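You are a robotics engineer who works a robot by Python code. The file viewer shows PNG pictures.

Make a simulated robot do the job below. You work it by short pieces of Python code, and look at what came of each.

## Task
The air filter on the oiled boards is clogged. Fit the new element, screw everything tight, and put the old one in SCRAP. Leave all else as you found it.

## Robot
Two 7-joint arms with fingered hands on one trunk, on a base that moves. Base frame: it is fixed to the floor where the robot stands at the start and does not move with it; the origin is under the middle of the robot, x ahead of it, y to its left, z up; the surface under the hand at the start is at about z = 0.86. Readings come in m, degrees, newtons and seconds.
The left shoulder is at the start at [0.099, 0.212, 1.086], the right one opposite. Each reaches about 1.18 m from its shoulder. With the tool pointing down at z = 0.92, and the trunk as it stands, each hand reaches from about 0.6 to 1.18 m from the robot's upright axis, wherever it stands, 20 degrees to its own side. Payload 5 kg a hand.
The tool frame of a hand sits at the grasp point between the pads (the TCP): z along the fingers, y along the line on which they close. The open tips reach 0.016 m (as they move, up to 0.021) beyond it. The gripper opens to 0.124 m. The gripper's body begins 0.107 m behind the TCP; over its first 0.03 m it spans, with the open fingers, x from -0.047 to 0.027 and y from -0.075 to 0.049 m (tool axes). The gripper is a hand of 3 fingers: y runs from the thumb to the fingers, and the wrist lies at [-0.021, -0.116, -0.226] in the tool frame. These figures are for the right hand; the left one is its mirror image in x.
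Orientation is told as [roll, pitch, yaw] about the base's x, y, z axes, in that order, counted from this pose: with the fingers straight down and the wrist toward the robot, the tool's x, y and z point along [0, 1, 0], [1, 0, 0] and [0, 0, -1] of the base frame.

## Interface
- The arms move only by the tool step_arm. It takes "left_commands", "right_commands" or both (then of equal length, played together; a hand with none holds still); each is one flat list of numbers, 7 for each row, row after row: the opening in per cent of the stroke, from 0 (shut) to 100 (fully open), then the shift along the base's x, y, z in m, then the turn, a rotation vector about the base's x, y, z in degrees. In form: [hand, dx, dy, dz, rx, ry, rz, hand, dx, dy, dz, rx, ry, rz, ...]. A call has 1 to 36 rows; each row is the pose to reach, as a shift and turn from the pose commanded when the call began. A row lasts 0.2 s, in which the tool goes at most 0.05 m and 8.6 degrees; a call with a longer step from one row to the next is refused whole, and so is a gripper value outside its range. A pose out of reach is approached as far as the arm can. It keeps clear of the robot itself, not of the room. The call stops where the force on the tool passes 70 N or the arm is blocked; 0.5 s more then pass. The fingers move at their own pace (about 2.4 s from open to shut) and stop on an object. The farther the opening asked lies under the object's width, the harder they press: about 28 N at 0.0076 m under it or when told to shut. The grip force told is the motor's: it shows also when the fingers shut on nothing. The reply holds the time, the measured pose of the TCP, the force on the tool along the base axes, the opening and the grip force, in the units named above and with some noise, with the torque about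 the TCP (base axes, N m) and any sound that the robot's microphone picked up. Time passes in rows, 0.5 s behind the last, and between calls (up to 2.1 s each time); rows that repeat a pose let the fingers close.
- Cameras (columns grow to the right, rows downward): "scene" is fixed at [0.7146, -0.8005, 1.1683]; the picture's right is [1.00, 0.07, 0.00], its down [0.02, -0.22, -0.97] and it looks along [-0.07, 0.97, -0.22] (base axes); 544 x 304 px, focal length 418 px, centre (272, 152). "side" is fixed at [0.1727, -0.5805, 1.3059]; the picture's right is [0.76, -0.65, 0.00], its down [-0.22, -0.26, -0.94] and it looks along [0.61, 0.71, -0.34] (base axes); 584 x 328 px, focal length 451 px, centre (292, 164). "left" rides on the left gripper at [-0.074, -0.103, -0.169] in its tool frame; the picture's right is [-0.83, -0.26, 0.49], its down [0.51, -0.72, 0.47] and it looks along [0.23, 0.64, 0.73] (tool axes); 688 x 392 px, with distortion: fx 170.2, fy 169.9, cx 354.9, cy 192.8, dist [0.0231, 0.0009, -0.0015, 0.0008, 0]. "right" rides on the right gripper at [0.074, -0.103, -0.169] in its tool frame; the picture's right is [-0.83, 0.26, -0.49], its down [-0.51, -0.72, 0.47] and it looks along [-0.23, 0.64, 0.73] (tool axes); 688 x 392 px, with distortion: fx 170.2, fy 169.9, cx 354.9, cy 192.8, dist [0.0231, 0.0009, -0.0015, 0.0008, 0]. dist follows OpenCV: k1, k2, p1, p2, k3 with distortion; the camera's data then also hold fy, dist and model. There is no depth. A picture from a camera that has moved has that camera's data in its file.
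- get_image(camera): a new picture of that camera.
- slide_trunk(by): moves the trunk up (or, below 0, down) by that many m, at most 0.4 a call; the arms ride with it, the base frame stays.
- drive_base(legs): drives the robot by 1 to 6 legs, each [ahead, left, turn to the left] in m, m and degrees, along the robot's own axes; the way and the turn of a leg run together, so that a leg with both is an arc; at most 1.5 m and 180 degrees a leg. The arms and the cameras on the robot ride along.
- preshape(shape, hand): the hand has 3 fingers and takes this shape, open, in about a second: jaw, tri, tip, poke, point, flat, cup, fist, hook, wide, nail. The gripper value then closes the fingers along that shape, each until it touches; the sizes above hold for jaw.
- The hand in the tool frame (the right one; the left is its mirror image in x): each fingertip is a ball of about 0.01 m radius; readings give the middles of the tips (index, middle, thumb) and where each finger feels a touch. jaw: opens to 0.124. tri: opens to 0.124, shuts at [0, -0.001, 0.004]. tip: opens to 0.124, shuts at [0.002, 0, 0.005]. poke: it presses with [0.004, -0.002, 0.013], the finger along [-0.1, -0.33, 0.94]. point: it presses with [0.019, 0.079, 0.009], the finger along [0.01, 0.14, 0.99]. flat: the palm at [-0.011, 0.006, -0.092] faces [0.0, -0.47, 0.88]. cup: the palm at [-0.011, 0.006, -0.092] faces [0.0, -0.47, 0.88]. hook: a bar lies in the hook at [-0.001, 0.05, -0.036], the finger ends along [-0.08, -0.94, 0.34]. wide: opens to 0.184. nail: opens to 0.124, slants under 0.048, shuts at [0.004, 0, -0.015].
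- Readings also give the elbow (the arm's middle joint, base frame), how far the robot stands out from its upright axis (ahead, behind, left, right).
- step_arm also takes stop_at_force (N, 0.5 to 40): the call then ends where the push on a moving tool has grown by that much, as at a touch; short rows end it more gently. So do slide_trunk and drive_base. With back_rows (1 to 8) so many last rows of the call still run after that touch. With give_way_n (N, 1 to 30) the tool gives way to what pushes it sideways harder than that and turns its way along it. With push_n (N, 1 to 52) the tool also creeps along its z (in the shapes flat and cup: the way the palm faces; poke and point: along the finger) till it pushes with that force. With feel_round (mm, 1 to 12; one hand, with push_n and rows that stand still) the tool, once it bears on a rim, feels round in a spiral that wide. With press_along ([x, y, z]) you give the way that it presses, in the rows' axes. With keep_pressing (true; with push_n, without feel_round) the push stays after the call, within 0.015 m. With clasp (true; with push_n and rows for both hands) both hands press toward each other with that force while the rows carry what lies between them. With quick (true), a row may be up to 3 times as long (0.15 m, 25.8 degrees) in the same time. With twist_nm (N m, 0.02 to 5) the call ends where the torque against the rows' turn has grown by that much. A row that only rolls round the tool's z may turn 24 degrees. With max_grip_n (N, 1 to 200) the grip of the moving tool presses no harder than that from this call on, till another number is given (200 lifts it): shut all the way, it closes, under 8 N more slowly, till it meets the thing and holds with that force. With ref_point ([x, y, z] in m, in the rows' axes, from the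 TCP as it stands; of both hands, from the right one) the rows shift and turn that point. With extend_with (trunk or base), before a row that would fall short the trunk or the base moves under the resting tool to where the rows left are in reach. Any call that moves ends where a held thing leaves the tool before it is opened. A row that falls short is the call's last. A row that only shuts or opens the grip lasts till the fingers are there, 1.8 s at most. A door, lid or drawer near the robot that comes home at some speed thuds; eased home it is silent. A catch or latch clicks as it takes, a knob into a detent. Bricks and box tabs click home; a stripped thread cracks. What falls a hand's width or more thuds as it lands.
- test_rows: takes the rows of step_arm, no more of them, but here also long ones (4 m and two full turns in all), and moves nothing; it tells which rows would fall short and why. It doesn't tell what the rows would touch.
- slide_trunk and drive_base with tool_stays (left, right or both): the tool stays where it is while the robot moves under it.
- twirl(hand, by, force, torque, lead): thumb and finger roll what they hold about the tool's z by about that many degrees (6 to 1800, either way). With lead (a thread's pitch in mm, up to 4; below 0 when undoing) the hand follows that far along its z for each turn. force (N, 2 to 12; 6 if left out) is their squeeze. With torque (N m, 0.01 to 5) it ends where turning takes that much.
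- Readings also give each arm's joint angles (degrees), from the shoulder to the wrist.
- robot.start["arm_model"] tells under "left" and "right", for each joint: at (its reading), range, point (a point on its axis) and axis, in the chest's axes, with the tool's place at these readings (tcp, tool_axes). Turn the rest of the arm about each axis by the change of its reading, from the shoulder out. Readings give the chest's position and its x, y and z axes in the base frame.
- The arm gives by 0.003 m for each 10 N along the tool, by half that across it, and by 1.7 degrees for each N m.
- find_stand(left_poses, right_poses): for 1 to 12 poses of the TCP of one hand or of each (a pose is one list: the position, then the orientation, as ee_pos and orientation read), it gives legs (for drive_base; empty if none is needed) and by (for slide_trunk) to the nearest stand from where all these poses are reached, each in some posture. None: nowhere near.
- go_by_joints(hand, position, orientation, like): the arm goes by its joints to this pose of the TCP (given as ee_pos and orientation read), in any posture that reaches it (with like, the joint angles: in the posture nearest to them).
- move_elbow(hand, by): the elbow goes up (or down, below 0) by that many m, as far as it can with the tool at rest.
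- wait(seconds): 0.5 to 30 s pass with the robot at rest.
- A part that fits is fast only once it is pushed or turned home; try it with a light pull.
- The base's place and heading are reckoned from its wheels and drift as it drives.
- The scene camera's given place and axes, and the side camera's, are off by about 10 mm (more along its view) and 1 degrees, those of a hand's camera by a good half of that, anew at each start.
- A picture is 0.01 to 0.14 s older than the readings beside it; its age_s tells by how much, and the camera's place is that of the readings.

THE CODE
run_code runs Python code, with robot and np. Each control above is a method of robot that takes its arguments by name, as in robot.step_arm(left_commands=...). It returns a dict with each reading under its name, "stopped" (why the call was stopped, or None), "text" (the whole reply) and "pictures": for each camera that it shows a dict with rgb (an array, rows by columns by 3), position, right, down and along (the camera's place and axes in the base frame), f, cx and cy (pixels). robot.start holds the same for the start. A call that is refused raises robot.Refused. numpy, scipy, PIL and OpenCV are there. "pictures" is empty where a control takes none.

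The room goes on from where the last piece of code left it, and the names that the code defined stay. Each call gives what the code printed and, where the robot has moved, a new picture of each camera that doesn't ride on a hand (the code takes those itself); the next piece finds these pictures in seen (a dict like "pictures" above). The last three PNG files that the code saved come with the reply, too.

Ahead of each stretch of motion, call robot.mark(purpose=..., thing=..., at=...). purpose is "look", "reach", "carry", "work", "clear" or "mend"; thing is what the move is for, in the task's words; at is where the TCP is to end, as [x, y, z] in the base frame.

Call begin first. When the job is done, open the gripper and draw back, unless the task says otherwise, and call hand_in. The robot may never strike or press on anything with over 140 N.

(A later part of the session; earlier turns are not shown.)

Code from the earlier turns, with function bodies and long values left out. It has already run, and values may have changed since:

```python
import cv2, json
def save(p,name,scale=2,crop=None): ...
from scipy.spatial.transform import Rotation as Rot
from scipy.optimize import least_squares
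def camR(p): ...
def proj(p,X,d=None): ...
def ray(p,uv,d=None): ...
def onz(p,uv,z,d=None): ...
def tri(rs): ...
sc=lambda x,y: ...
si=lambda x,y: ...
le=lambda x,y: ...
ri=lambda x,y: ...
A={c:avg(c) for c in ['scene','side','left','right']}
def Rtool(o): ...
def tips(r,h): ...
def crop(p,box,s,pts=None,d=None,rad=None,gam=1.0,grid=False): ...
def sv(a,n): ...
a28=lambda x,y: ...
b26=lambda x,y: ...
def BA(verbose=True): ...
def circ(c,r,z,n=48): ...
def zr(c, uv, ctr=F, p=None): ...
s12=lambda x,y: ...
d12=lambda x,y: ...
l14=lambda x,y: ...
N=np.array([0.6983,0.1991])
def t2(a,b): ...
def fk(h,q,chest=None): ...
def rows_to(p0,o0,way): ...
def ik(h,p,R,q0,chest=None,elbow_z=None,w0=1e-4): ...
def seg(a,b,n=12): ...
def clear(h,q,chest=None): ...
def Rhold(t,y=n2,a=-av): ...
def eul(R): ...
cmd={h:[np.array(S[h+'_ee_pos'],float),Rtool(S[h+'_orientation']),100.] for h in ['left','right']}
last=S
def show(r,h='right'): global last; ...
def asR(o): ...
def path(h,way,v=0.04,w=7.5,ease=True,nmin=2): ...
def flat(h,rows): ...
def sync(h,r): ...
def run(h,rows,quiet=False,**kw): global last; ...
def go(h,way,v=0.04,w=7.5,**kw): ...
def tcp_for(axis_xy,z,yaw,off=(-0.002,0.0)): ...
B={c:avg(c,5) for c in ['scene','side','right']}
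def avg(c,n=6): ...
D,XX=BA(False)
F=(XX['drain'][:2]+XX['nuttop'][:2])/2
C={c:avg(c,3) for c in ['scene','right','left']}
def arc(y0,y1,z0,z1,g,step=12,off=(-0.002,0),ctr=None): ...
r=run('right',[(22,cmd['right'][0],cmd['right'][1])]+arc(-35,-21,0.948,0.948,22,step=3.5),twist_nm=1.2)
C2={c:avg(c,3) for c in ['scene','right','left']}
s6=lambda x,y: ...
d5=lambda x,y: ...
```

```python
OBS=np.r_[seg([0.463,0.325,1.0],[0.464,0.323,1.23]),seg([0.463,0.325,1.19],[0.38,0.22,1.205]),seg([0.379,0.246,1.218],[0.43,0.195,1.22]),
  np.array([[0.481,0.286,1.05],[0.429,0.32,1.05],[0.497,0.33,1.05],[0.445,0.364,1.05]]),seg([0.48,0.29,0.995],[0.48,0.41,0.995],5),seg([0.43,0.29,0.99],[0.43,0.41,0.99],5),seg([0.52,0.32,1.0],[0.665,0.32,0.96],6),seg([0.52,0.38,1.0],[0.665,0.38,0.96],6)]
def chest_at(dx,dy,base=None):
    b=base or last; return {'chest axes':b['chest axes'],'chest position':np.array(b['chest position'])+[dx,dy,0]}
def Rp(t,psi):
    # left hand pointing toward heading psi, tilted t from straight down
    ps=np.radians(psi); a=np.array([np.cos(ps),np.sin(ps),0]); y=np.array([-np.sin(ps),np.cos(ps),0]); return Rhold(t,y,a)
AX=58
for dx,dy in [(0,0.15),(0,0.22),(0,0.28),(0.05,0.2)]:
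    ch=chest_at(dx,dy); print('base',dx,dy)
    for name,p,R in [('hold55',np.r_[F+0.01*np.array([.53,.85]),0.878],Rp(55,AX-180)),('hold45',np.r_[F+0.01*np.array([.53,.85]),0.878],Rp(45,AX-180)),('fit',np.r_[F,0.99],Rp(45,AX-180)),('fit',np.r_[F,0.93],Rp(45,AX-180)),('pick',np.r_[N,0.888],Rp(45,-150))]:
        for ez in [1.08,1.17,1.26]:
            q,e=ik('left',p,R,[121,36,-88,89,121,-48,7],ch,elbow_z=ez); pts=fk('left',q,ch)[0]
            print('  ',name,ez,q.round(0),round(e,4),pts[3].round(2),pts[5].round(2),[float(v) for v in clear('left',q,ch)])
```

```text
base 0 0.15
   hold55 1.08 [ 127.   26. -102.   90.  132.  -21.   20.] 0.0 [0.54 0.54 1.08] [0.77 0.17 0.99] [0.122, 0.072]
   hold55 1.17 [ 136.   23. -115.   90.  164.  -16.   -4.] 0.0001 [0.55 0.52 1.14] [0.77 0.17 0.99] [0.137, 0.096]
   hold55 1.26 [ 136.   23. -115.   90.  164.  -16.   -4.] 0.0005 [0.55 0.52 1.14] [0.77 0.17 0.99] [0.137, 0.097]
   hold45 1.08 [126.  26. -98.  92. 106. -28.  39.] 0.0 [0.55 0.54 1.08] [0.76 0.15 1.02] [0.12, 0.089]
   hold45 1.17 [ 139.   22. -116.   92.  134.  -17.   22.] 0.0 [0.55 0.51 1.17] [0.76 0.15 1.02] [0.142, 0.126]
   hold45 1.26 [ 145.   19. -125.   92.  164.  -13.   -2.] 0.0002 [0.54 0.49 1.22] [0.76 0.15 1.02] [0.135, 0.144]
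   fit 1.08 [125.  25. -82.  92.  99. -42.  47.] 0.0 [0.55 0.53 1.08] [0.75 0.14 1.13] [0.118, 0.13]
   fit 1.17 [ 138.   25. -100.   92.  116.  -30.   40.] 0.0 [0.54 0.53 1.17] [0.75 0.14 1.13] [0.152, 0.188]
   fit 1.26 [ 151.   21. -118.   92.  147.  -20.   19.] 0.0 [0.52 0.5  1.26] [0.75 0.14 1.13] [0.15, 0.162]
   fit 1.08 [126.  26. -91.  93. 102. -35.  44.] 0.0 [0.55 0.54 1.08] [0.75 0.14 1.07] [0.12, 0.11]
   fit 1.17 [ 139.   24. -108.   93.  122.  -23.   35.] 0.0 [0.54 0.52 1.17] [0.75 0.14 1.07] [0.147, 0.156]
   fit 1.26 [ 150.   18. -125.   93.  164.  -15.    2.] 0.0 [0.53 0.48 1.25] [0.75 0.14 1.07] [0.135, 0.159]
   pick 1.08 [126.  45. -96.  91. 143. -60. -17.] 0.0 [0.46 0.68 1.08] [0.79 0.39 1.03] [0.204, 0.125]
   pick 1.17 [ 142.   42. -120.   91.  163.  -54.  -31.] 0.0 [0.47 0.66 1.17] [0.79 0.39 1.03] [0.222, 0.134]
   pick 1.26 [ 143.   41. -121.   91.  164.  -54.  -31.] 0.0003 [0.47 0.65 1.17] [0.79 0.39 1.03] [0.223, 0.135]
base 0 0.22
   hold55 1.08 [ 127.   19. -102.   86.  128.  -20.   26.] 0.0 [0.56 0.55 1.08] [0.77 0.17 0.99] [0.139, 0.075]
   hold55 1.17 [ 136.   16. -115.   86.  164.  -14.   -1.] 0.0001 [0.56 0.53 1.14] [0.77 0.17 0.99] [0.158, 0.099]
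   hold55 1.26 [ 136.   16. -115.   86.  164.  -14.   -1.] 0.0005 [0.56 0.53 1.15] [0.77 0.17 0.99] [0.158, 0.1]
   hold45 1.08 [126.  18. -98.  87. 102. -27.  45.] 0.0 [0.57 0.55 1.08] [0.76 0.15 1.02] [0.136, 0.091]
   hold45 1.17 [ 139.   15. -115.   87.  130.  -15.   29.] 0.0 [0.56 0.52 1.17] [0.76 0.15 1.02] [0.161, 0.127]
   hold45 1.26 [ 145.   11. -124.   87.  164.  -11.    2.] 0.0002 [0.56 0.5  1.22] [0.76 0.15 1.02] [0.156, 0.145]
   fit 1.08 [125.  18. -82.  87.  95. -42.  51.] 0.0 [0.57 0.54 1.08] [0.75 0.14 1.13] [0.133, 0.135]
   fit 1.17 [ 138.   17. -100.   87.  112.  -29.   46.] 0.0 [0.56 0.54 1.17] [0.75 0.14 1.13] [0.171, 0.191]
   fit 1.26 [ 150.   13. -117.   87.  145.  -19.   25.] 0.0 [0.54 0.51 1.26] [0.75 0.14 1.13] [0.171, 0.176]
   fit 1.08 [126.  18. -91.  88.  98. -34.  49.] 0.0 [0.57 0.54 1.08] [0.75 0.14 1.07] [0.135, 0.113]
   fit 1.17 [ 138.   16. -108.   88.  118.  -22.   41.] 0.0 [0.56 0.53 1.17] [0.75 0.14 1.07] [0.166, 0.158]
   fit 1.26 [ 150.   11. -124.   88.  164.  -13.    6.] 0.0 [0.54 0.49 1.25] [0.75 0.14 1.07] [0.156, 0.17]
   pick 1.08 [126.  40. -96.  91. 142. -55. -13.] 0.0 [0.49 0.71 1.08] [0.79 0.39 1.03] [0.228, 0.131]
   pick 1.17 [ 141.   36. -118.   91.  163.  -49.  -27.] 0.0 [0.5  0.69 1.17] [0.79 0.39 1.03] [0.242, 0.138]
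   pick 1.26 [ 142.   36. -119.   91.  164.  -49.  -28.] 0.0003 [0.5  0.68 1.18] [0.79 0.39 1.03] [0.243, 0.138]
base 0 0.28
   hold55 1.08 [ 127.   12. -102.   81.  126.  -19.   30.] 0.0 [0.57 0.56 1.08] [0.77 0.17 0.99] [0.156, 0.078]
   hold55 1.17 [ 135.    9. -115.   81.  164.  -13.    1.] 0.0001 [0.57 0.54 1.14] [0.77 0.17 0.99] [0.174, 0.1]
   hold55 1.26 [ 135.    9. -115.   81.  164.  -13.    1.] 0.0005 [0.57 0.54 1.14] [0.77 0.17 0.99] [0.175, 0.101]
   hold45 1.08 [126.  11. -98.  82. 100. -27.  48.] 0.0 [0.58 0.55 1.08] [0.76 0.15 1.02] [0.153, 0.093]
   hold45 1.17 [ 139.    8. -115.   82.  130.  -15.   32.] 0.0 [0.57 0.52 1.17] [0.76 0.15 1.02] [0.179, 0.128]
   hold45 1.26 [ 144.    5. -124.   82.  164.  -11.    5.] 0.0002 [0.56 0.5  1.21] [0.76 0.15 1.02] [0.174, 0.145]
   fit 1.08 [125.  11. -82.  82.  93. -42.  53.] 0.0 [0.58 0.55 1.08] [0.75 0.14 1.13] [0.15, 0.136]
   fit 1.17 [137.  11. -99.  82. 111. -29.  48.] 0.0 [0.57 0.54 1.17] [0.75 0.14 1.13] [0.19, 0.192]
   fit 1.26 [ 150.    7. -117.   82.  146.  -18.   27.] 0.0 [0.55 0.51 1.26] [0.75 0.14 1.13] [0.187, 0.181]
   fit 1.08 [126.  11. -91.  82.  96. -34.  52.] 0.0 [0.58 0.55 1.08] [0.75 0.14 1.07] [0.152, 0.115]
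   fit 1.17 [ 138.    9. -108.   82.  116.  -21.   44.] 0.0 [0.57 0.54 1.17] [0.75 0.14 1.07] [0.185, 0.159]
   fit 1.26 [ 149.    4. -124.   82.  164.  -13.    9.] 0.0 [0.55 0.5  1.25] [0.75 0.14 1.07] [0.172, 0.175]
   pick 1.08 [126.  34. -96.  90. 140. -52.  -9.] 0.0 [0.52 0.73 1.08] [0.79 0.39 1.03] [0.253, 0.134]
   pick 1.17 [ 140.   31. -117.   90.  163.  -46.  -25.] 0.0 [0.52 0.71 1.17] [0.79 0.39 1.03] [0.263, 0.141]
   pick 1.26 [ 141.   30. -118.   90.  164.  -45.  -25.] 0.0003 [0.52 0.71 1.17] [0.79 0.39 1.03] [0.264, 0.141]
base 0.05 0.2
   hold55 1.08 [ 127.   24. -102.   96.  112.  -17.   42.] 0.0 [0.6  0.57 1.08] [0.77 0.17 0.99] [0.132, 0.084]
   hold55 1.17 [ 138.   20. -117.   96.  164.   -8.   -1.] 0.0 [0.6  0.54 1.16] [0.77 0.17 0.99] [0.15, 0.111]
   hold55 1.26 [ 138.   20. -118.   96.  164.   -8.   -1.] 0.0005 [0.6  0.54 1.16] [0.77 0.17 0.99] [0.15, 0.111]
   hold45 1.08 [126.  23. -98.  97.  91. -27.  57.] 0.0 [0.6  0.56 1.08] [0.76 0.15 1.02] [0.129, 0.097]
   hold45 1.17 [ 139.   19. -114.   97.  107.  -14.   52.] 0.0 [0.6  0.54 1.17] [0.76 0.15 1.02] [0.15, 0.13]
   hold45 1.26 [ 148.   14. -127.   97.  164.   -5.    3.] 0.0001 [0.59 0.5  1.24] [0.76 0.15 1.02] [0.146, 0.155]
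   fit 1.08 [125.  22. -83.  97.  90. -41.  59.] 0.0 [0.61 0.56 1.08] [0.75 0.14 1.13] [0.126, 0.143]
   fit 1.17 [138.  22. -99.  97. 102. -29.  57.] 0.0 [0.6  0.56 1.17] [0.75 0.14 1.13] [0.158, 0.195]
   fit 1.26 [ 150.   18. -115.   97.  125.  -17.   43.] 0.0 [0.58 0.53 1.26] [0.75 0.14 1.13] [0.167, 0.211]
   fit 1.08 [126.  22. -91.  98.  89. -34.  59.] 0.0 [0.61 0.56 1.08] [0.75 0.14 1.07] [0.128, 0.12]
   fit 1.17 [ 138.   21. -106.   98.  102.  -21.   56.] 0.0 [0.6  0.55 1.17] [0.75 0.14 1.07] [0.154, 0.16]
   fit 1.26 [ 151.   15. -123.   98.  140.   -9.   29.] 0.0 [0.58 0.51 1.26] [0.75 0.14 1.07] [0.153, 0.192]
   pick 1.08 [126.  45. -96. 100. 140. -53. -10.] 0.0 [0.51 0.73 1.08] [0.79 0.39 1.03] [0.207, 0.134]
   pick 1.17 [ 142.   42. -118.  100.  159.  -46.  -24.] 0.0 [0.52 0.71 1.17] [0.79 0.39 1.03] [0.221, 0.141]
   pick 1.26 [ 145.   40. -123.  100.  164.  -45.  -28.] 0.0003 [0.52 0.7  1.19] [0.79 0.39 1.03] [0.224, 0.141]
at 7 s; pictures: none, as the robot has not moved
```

```python
robot.mark(purpose='reach',thing='filter head',at=[0.762,-0.058,0.878])
r=robot.drive_base(legs=[[0,0.17,0]],tool_stays='right'); show(r,['left','right']); print(r['robot x, y, heading'],r['chest position'],r['stands out'])
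r=robot.preshape(shape='tip',hand='left'); show(r,['left'])
E={c:avg(c,4) for c in ['scene','side','right','left']}
save(E['left'],'a.png',2)
sv(crop(E['scene'],(290,150,380,245),8,gam=.7),'b.png')
```

```text
t 11.1 stopped: None
left {'ee_pos': [0.712, 0.4684, 1.1609], 'orientation': [-0.2, 0.0, 0.0], 'ft_force': [0.4, 0.3, -0.7], 'torque': [0.0, 0.0, -0.03], 'gripper_width': 0.1237, 'grasp_force': 0.1, 'shape': 'jaw', 'fingertips': [[-0.0092, 0.0712, 0.0043], [0.0163, 0.0707, 0.0057], [-0.0004, -0.0718, 0.0017]], 'joint angles': [113.6, 47.7, -30.8, 109.5, 64.3, -115.1, 39.1], 'elbow': [0.4334, 0.7196, 1.0461]}
right {'ee_pos': [0.7599, -0.0671, 0.9482], 'orientation': [-0.3, 0.0, -21.3], 'ft_force': [-0.6, -0.1, 0.3], 'torque': [-0.03, 0.0, 0.02], 'gripper_width': 0.0392, 'grasp_force': 28.0, 'shape': 'jaw', 'fingertips': [[0.0089, 0.0286, 0.0052], [-0.0143, 0.0292, 0.0052], [0.0, -0.0348, 0.0044]], 'touch': [[0.0065, 0.0223, 0.0046], [-0.0128, 0.0233, 0.005], [-0.0013, -0.0257, 0.0036]], 'joint angles': [140.6, 54.4, -96.8, 115.6, -117.0, 86.2, -97.1], 'elbow': [0.3968, -0.4118, 1.1607]}
[0.0012, 0.1642, 0.2] [0.0825, 0.169, 1.0988] [0.829, 0.297, 0.651, 0.661]
t 12.0 stopped: None
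left {'ee_pos': [0.712, 0.4682, 1.161], 'orientation': [-0.2, 0.0, 0.0], 'ft_force': [-0.8, -0.1, 0.0], 'torque': [-0.04, 0.0, 0.0], 'gripper_width': 0.116, 'grasp_force': 0.0, 'shape': 'tip', 'fingertips': [[-0.0007, 0.0707, 0.0025], [0.013, -0.0038, -0.0546], [-0.0004, -0.0718, 0.0017]], 'joint angles': [113.6, 47.7, -30.8, 109.5, 64.3, -115.1, 39.1], 'elbow': [0.4334, 0.7196, 1.0461]}
at 21 s; pictures: scene, side, a.png, b.png
```

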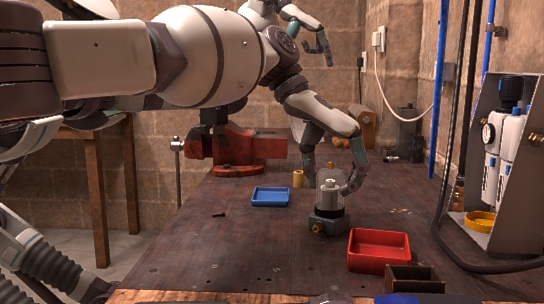

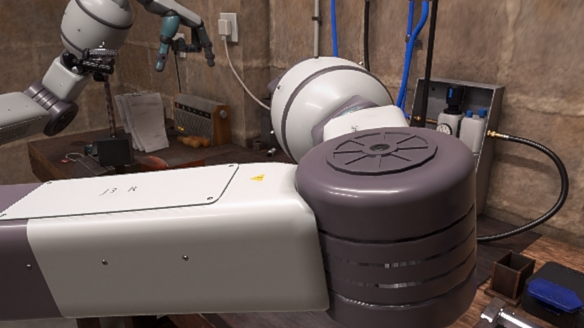

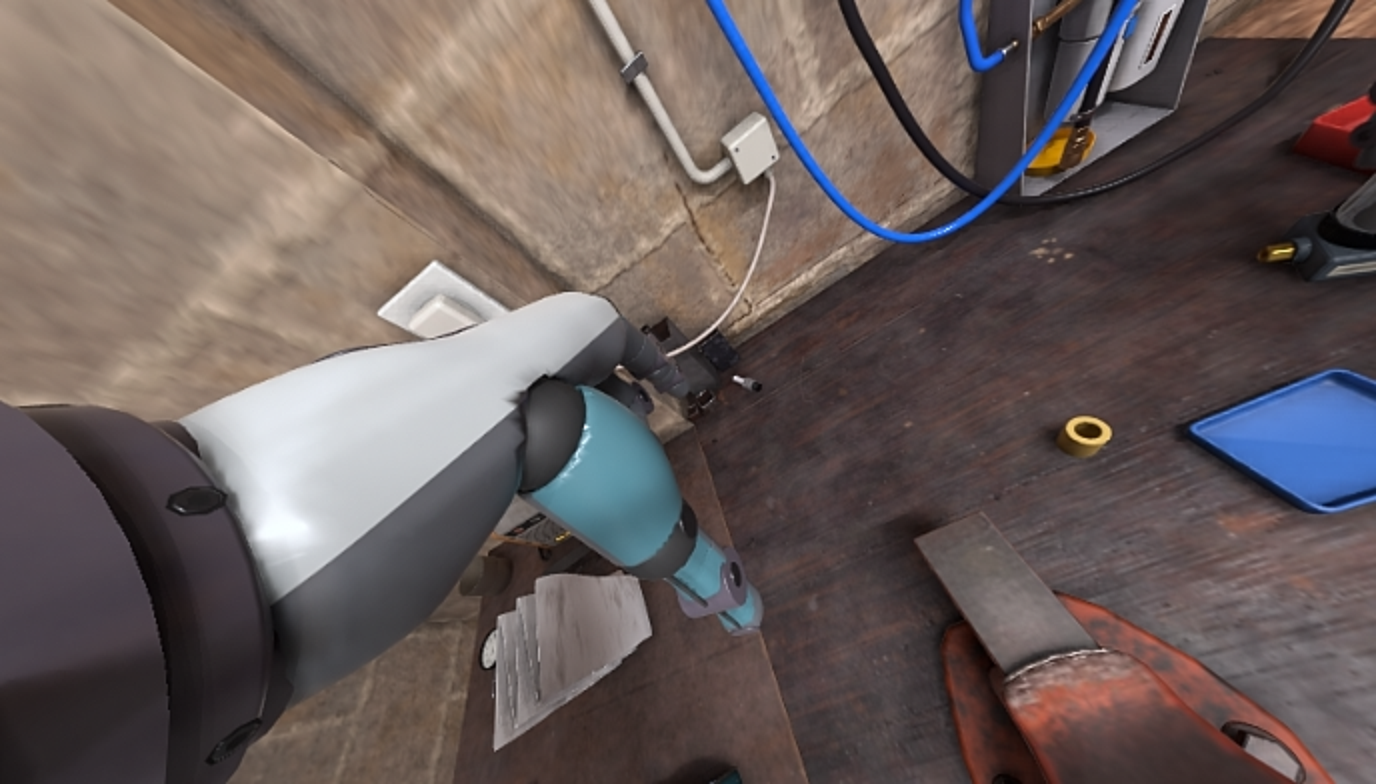

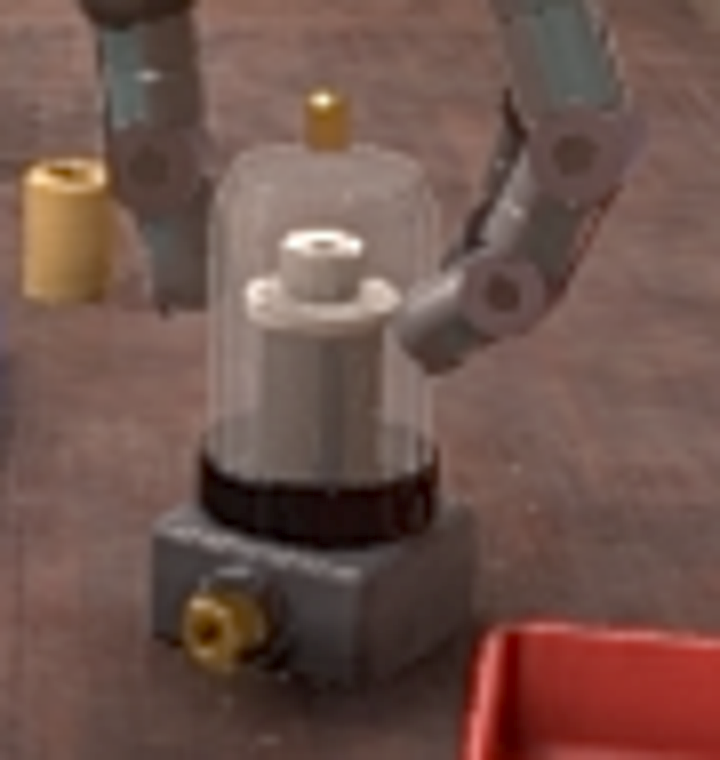

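```python
L=np.array([XX[k] for k in XX if k not in('port','drain','nuttop')])
def headpts(c,yaw,z0=0.8615):
    a=np.array([np.cos(np.radians(yaw)),np.sin(np.radians(yaw)),0]); n=np.array([a[1],-a[0],0]); c3=np.r_[c,0]; h=0.0275; out=[]
    cs=[c3+h*(i*a+j*n) for i,j in [(1,1),(1,-1),(-1,-1),(-1,1)]]
    for i in range(4):
        for z in [z0,z0+0.028]: out+=list(seg(cs[i]+[0,0,z],cs[(i+1)%4]+[0,0,z],9))
    out+=list(seg(c3-0.048*a+[0,0,z0+0.0145],c3-0.03*a+[0,0,z0+0.0145],4))+list(seg(c3+0.048*a+[0,0,z0+0.0145],c3+0.03*a+[0,0,z0+0.0145],4))
    return np.array(out)
HP=headpts(F,62)
def big(a):
    m=(a[...,1]==255)&(a[...,0]==0); m=cv2.dilate(m.astype(np.uint8),np.ones((2,2)))>0; a[m]=(0,255,0); return a
sv(big(crop(E['left'],(490,40,688,270),6,np.r_[L,HP],d=D['left'],gam=.7)),'a.png')
sv(big(crop(E['right'],(150,130,460,392),4.5,np.r_[L,HP],d=D['right'],gam=.7)),'b.png')
sv(big(crop(E['scene'],(295,150,375,245),11,np.r_[HP,tips(last,'right')],d=D['scene'],gam=.7)),'c.png')
```

```text
at 21 s; pictures: a.png, b.png, c.png
```

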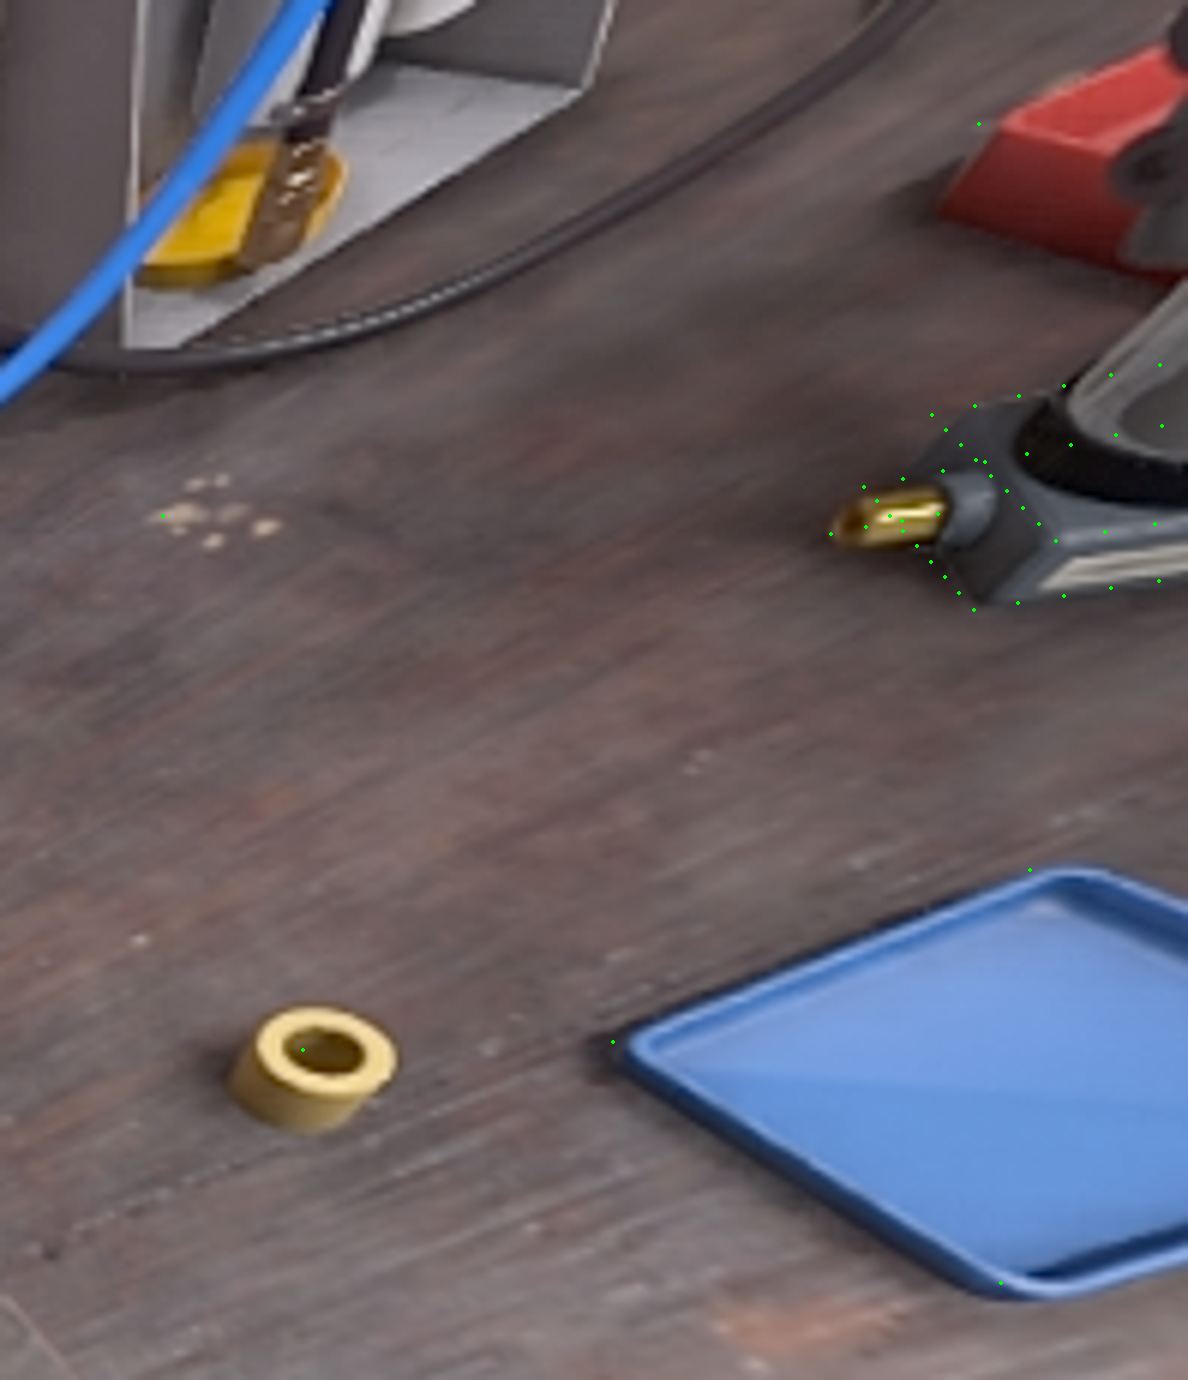

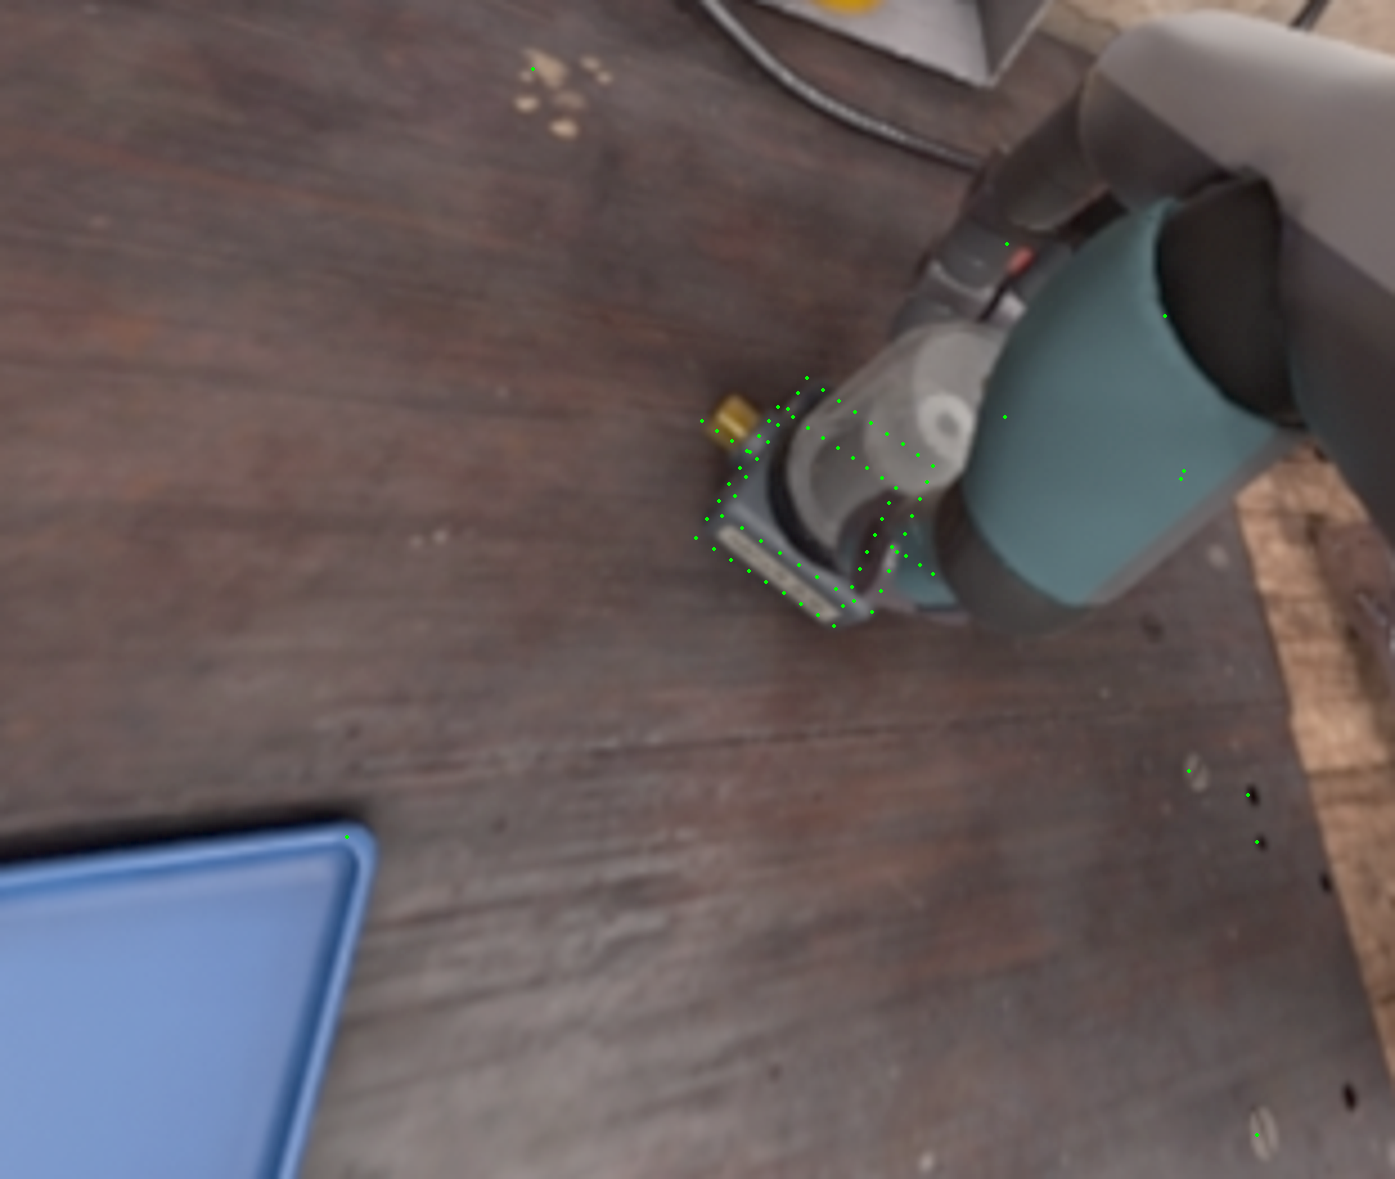

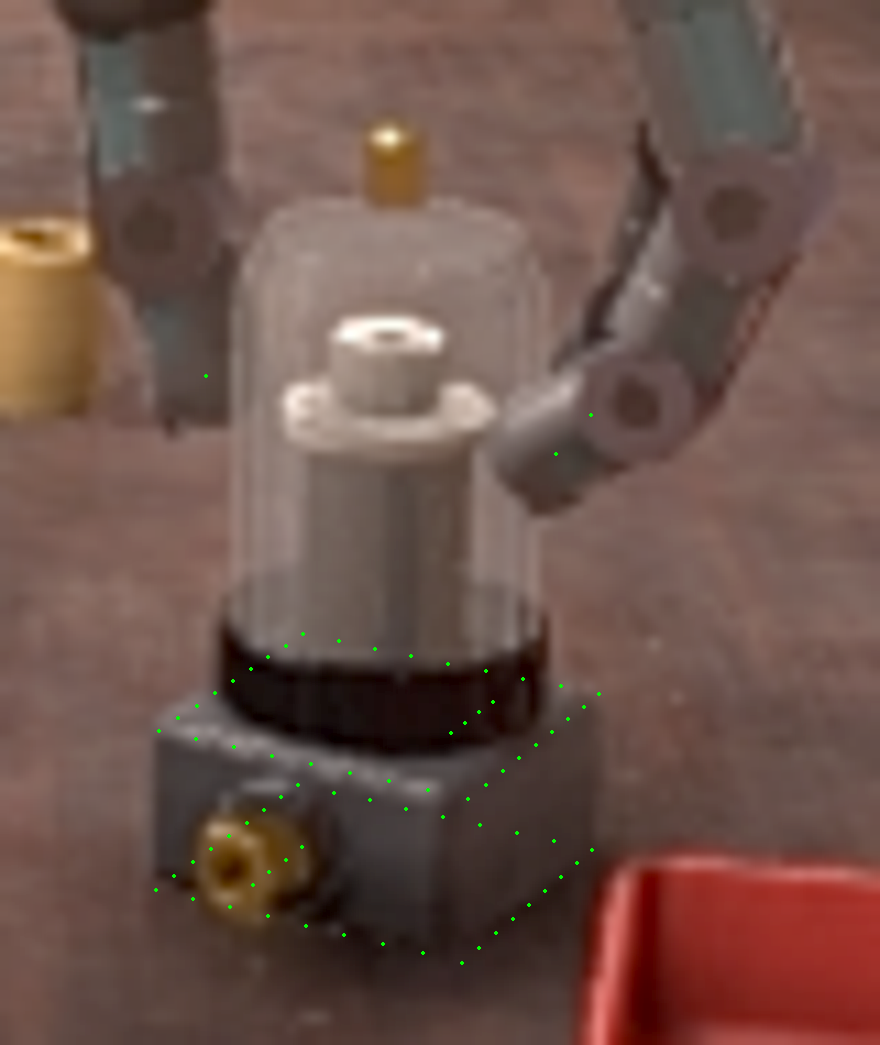

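```python
l6=lambda x,y:(490+x/6,40+y/6); r45=lambda x,y:(150+x/4.5,130+y/4.5)
ob=[('left','newtop',l6(327,1051),.5),('left','blueFL',l6(637,1047),1),('left','blueFR',l6(1062,874),1.5),('left','blueNL',l6(1030,1288),1.5),('left','stain',l6(180,516),.7),('left','redFL',l6(1008,130),1.5),
('right','stain',r45(547,69),.7),('right','blueFR',r45(362,838),1.5),('right','ts1',r45(1196,772),.5),('right','ts2',r45(1252,795),.5),('right','ts3',r45(1261,843),.5),('right','ts5',r45(1264,1133),.5)]
def drift(x,X):
    X=np.array(X,float); c=np.array([0.75,0,0]); return (X-c)@Rot.from_rotvec([0,0,x[2]]).as_matrix().T+c+[x[0],x[1],0]
f=lambda x:np.concatenate([(proj(E[c],drift(x,XX[k]),D[c])[0]-uv)/s for c,k,uv,s in ob])
s=least_squares(f,np.zeros(3),x_scale=0.001); DR=s.x; print(DR[:2]*1000,np.degrees(DR[2]),s.fun.round(1))
# ortho pictures of the bench for a check
ZT=0.8615
def ortho(p,d,box,res=0.001,z=ZT,tf=None):
    xs=np.arange(box[0],box[1],res); ys=np.arange(box[2],box[3],res)
    Xg,Yg=np.meshgrid(xs[::-1],ys[::-1],indexing='ij'); X=np.c_[Xg.ravel(),Yg.ravel(),np.full(Xg.size,z)]
    if tf is not None: X=drift(tf,X)
    uv=proj(p,X,d)-0.5
    return cv2.remap(p['rgb'],uv[:,0].reshape(Xg.shape).astype(np.float32),uv[:,1].reshape(Xg.shape).astype(np.float32),cv2.INTER_CUBIC)
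box=(0.55,0.98,-0.3,0.33)
O=[ortho(A['left'],D['left'],box),ortho(B['right'],D['right'],box),ortho(E['left'],D['left'],box,tf=DR),ortho(E['right'],D['right'],box,tf=DR)]
im=np.vstack([np.hstack(O[:2]),np.hstack(O[2:])]); sv((255*(im/255.)**.7).astype(np.uint8),'a.png')
def hp(a):
    g=np.log(a.astype(np.float32).mean(2)+5); return cv2.GaussianBlur(g,(0,0),1.5)-cv2.GaussianBlur(g,(0,0),8)
def shifts(a,b,pts,h=35,m=10):
    a=hp(a);b=hp(b);out=[]
    for x,y in pts:
        i=int((box[1]-x)/0.001); j=int((box[3]-y)/0.001)
        c=cv2.matchTemplate(b[i-h-m:i+h+m,j-h-m:j+h+m],a[i-h:i+h,j-h:j+h],cv2.TM_CCOEFF_NORMED); c=cv2.resize(c,None,fx=5,fy=5,interpolation=cv2.INTER_CUBIC)
        k=np.unravel_index(c.argmax(),c.shape); out.append((x,y,round(-((k[0]-2)/5-m),1),round(-((k[1]-2)/5-m),1),round(float(c.max()),2)))
    return out
pts=[(0.91,0.05),(0.8,0.08),(0.85,0.15),(0.73,0.07),(0.63,-0.05),(0.63,-0.15)]
for i,j in [(0,2),(1,3),(0,1),(2,3)]: print(i,j,[tuple(float(v) for v in t) for t in shifts(O[i],O[j],pts)])
```

```text
[-1.62177958 -3.59695333] 0.21135433116889965 [-1.1 -0.7  0.  -1.1 -0.3 -0.9  0.8 -0.6 -1.6 -0.9 -1.3 -1.5 -2.4  1.6
  0.4  0.8  0.   0.1  1.2  0.3  1.  -0.2  0.9  0.5]
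0 2 [(0.91, 0.05, -2.6, 0.6, 1.0), (0.8, 0.08, -1.6, 1.0, 0.92), (0.85, 0.15, -1.6, 0.4, 0.99), (0.73, 0.07, -1.6, 1.4, 0.99), (0.63, -0.05, 10.4, 10.4, 0.04), (0.63, -0.15, 10.4, 10.4, 0.0)]
1 3 [(0.91, 0.05, 1.4, -1.2, 1.0), (0.8, 0.08, 1.6, -0.4, 0.9), (0.85, 0.15, 2.2, -0.6, 0.98), (0.73, 0.07, 1.4, 0.2, 0.98), (0.63, -0.05, 10.4, -10.4, 0.21), (0.63, -0.15, 1.2, 1.0, 0.5)]
0 1 [(0.91, 0.05, 2.6, -0.4, 0.99), (0.8, 0.08, 1.4, 0.4, 0.98), (0.85, 0.15, 2.4, 0.6, 0.98), (0.73, 0.07, 0.8, 0.4, 0.93), (0.63, -0.05, 0.4, -1.6, 0.12), (0.63, -0.15, 9.0, 10.4, 0.17)]
2 3 [(0.91, 0.05, 6.6, -2.2, 0.99), (0.8, 0.08, 4.8, -1.4, 0.97), (0.85, 0.15, 6.4, -0.4, 0.97), (0.73, 0.07, 3.8, -0.6, 0.95), (0.63, -0.05, 10.4, -10.4, 0.05), (0.63, -0.15, 10.4, 10.4, 1.0)]
at 21 s; pictures: a.png
```

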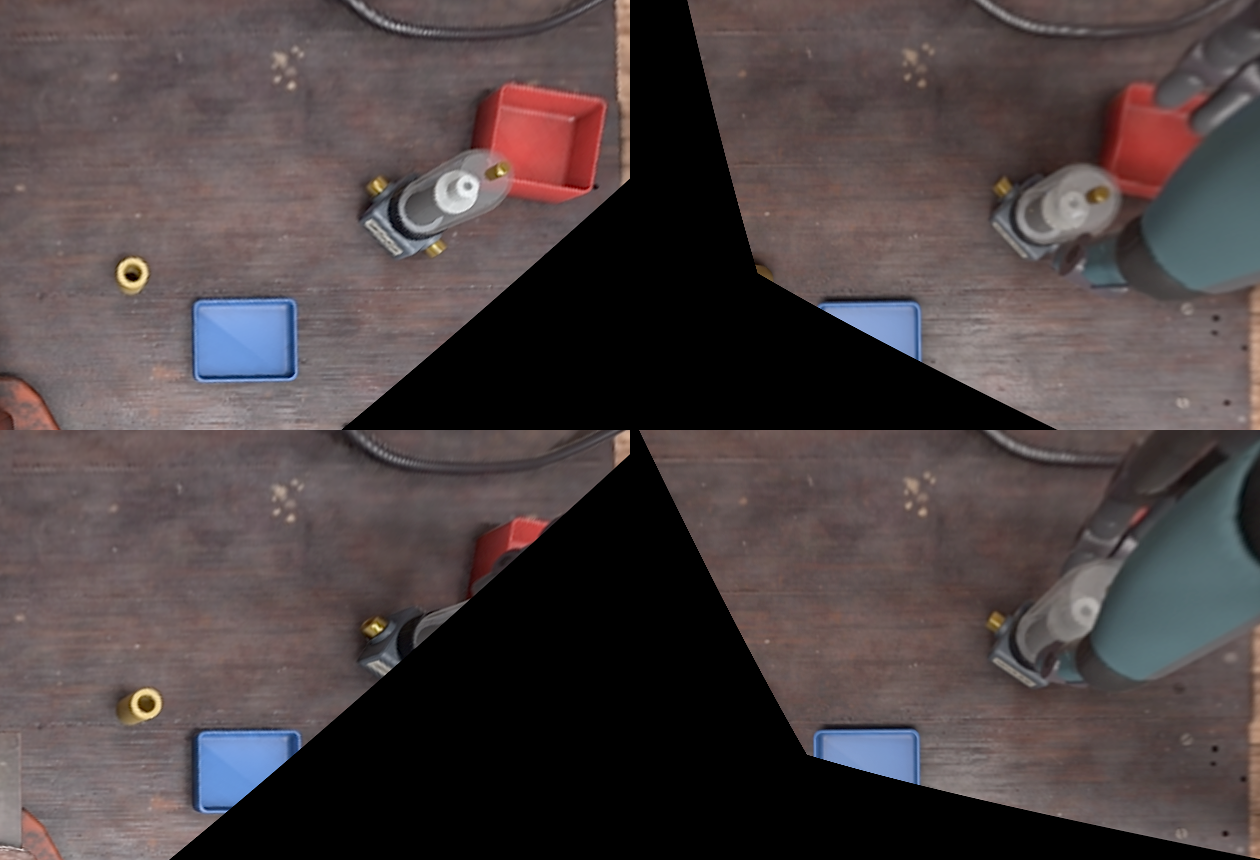

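```python
sync('left',last); sync('right',last); cmd['left'][2]=100
OBS=drift(DR,OBS)
AX=61.5; a_=np.array([np.cos(np.radians(AX)),np.sin(np.radians(AX)),0])
Fh=np.array(last['right_ee_pos'])+Rtool(last['right_orientation'])@np.array([-0.002,-0.001,0]); print(Fh)
RH=Rp(48,AX-180); PH=np.r_[Fh[:2],0.879]+0.008*a_
PRE=PH-0.085*RH[:,2]+np.array([0,0,0.0])
print(PRE,eul(RH))
q0=np.array(last['left_joint angles'])
qg,e=ik('left',PRE,RH,[139,22,-116,92,134,-17,22],last,elbow_z=1.2); print(qg.round(1),e)
for u in np.linspace(0,1,9):
    q=q0+(qg-q0)*u; pts,t,_=fk('left',q,last); print('joint',t.round(3),pts[3].round(2),pts[5].round(2),[float(v) for v in clear('left',q,last)])
rows=path('left',[(85,[0.80,0.2,1.08],Rp(28,-108)),(72,PRE,RH)])
q=q0
for g,p,R in rows:
    q,e=ik('left',p,R,q,last,w0=3e-3); pts=fk('left',q,last)[0]; print(p.round(3),q.round(0),round(e,4),pts[3].round(2),[float(v) for v in clear('left',q,last)])
print(robot.test_rows(left_commands=flat('left',rows+[(72,PH,RH)]))['text'])
```

```text
[ 0.75824706 -0.0688059   0.94820698]
[ 0.79220516 -0.00626285  0.9358761 ] [-48.    0.  -28.5]
[ 142.8   25.1 -116.1   90.3  144.7  -18.8   16.6] 5.2514110632200595e-08
joint [0.712 0.469 1.159] [0.43 0.72 1.04] [0.6  0.49 1.38] [0.23, 0.261]
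joint [0.731 0.366 1.131] [0.45 0.7  1.06] [0.64 0.43 1.36] [0.217, 0.234]
joint [0.73  0.27  1.101] [0.47 0.68 1.07] [0.67 0.37 1.33] [0.207, 0.218]
joint [0.718 0.185 1.072] [0.49 0.66 1.09] [0.7  0.32 1.29] [0.198, 0.212]
joint [0.705 0.115 1.046] [0.5  0.64 1.11] [0.72 0.27 1.25] [0.192, 0.211]
joint [0.7   0.058 1.021] [0.51 0.62 1.13] [0.73 0.24 1.2 ] [0.188, 0.204]
joint [0.712 0.017 0.995] [0.52 0.59 1.15] [0.75 0.21 1.15] [0.188, 0.19]
joint [ 0.742 -0.006  0.967] [0.53 0.57 1.18] [0.76 0.2  1.11] [0.186, 0.176]
joint [ 0.792 -0.006  0.936] [0.53 0.55 1.2 ] [0.78 0.21 1.07] [0.184, 0.159]
[0.721 0.449 1.158] [ 114.   46.  -31.  108.   65. -114.   40.] 0.0 [0.44 0.71 1.04] [0.222, 0.258]
[0.733 0.425 1.154] [ 113.   44.  -31.  107.   65. -113.   41.] 0.0 [0.46 0.7  1.04] [0.211, 0.253]
[0.747 0.394 1.148] [ 112.   41.  -31.  105.   65. -111.   42.] 0.0 [0.47 0.68 1.03] [0.198, 0.249]
[0.762 0.36  1.139] [ 111.   38.  -31.  104.   66. -108.   42.] 0.0 [0.48 0.66 1.02] [0.182, 0.242]
[0.777 0.321 1.127] [ 110.   35.  -31.  102.   66. -105.   43.] 0.0 [0.5  0.64 1.  ] [0.164, 0.221]
[0.789 0.281 1.113] [ 108.   32.  -31.  100.   66. -101.   43.] 0.0 [0.51 0.61 0.99] [0.146, 0.199]
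[0.797 0.239 1.096] [106.  28. -31.  99.  67. -97.  43.] 0.0 [0.51 0.59 0.97] [0.129, 0.179]
[0.8   0.197 1.079] [103.  25. -31.  98.  67. -93.  43.] 0.0 [0.52 0.57 0.94] [0.114, 0.148]
[0.8   0.157 1.059] [101.  23. -31.  98.  67. -90.  43.] 0.0 [0.52 0.55 0.93] [0.101, 0.114]
[0.8   0.12  1.036] [ 99.  20. -32.  97.  67. -87.  43.] 0.0 [0.52 0.52 0.9 ] [0.091, 0.081]
[0.799 0.085 1.012] [ 96.  17. -32.  95.  67. -84.  43.] 0.0 [0.51 0.5  0.88] [0.087, 0.049]
[0.797 0.055 0.989] [ 94.  15. -33.  94.  67. -81.  42.] 0.0 [0.51 0.49 0.86] [0.088, 0.017]
[0.796 0.03  0.968] [ 92.  13. -33.  93.  67. -78.  40.] 0.0 [0.5  0.47 0.85] [0.093, 0.015]
[0.794 0.009 0.95 ] [ 90.  12. -34.  91.  67. -76.  39.] 0.0 [0.5  0.46 0.83] [0.099, 0.016]
[ 0.792 -0.006  0.936] [ 89.  10. -34.  90.  68. -75.  38.] 0.0 [0.5  0.45 0.83] [0.104, 0.007]
every row is in reach
left fingertips at the last pose, as now bent (base frame): [[0.823, -0.098, 0.875], [0.783, -0.015, 0.906], [0.699, -0.029, 0.876]]
at 23 s; pictures: scene, side
```

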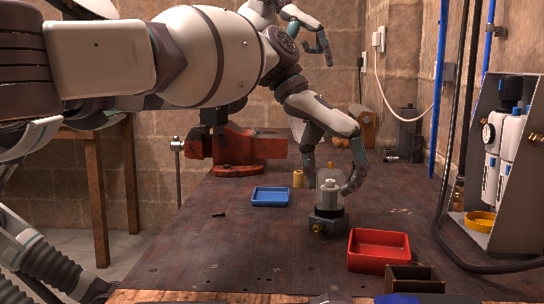

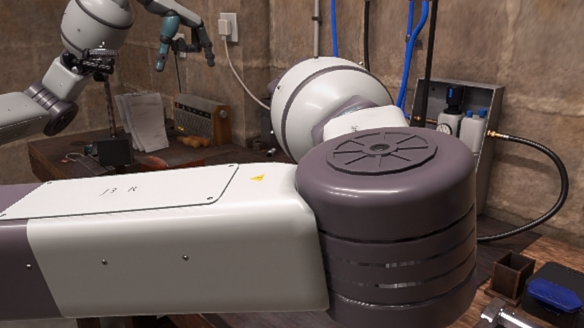

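```python
def dcam(p):
    # carry a fixed camera's calibration into the drifted frame
    return p
Rd=Rot.from_rotvec([0,0,DR[2]]).as_matrix()
def fixed(p):
    q=dict(p); q['position']=drift(DR,p['position'])
    for k in ['right','down','along']: q[k]=Rd@np.array(p[k])
    return q
TL=tips(last,'left'); Rl=Rtool(last['left_orientation']); pl=np.array(last['left_ee_pos'])
grid=np.array([pl+Rl@[0.013,y,z] for y in np.arange(-0.08,0.081,0.02) for z in np.arange(-0.12,0.001,0.02)])
sv(big(crop(fixed(E['scene']),(275,0,345,75),14,np.r_[TL,grid],d=D['scene'],gam=.7)),'a.png')
sv(big(crop(fixed(E['side']),(140,0,230,80),13,np.r_[TL,grid],d=D['side'],gam=.7)),'b.png')
```

```text
at 23 s; pictures: a.png, b.png
```

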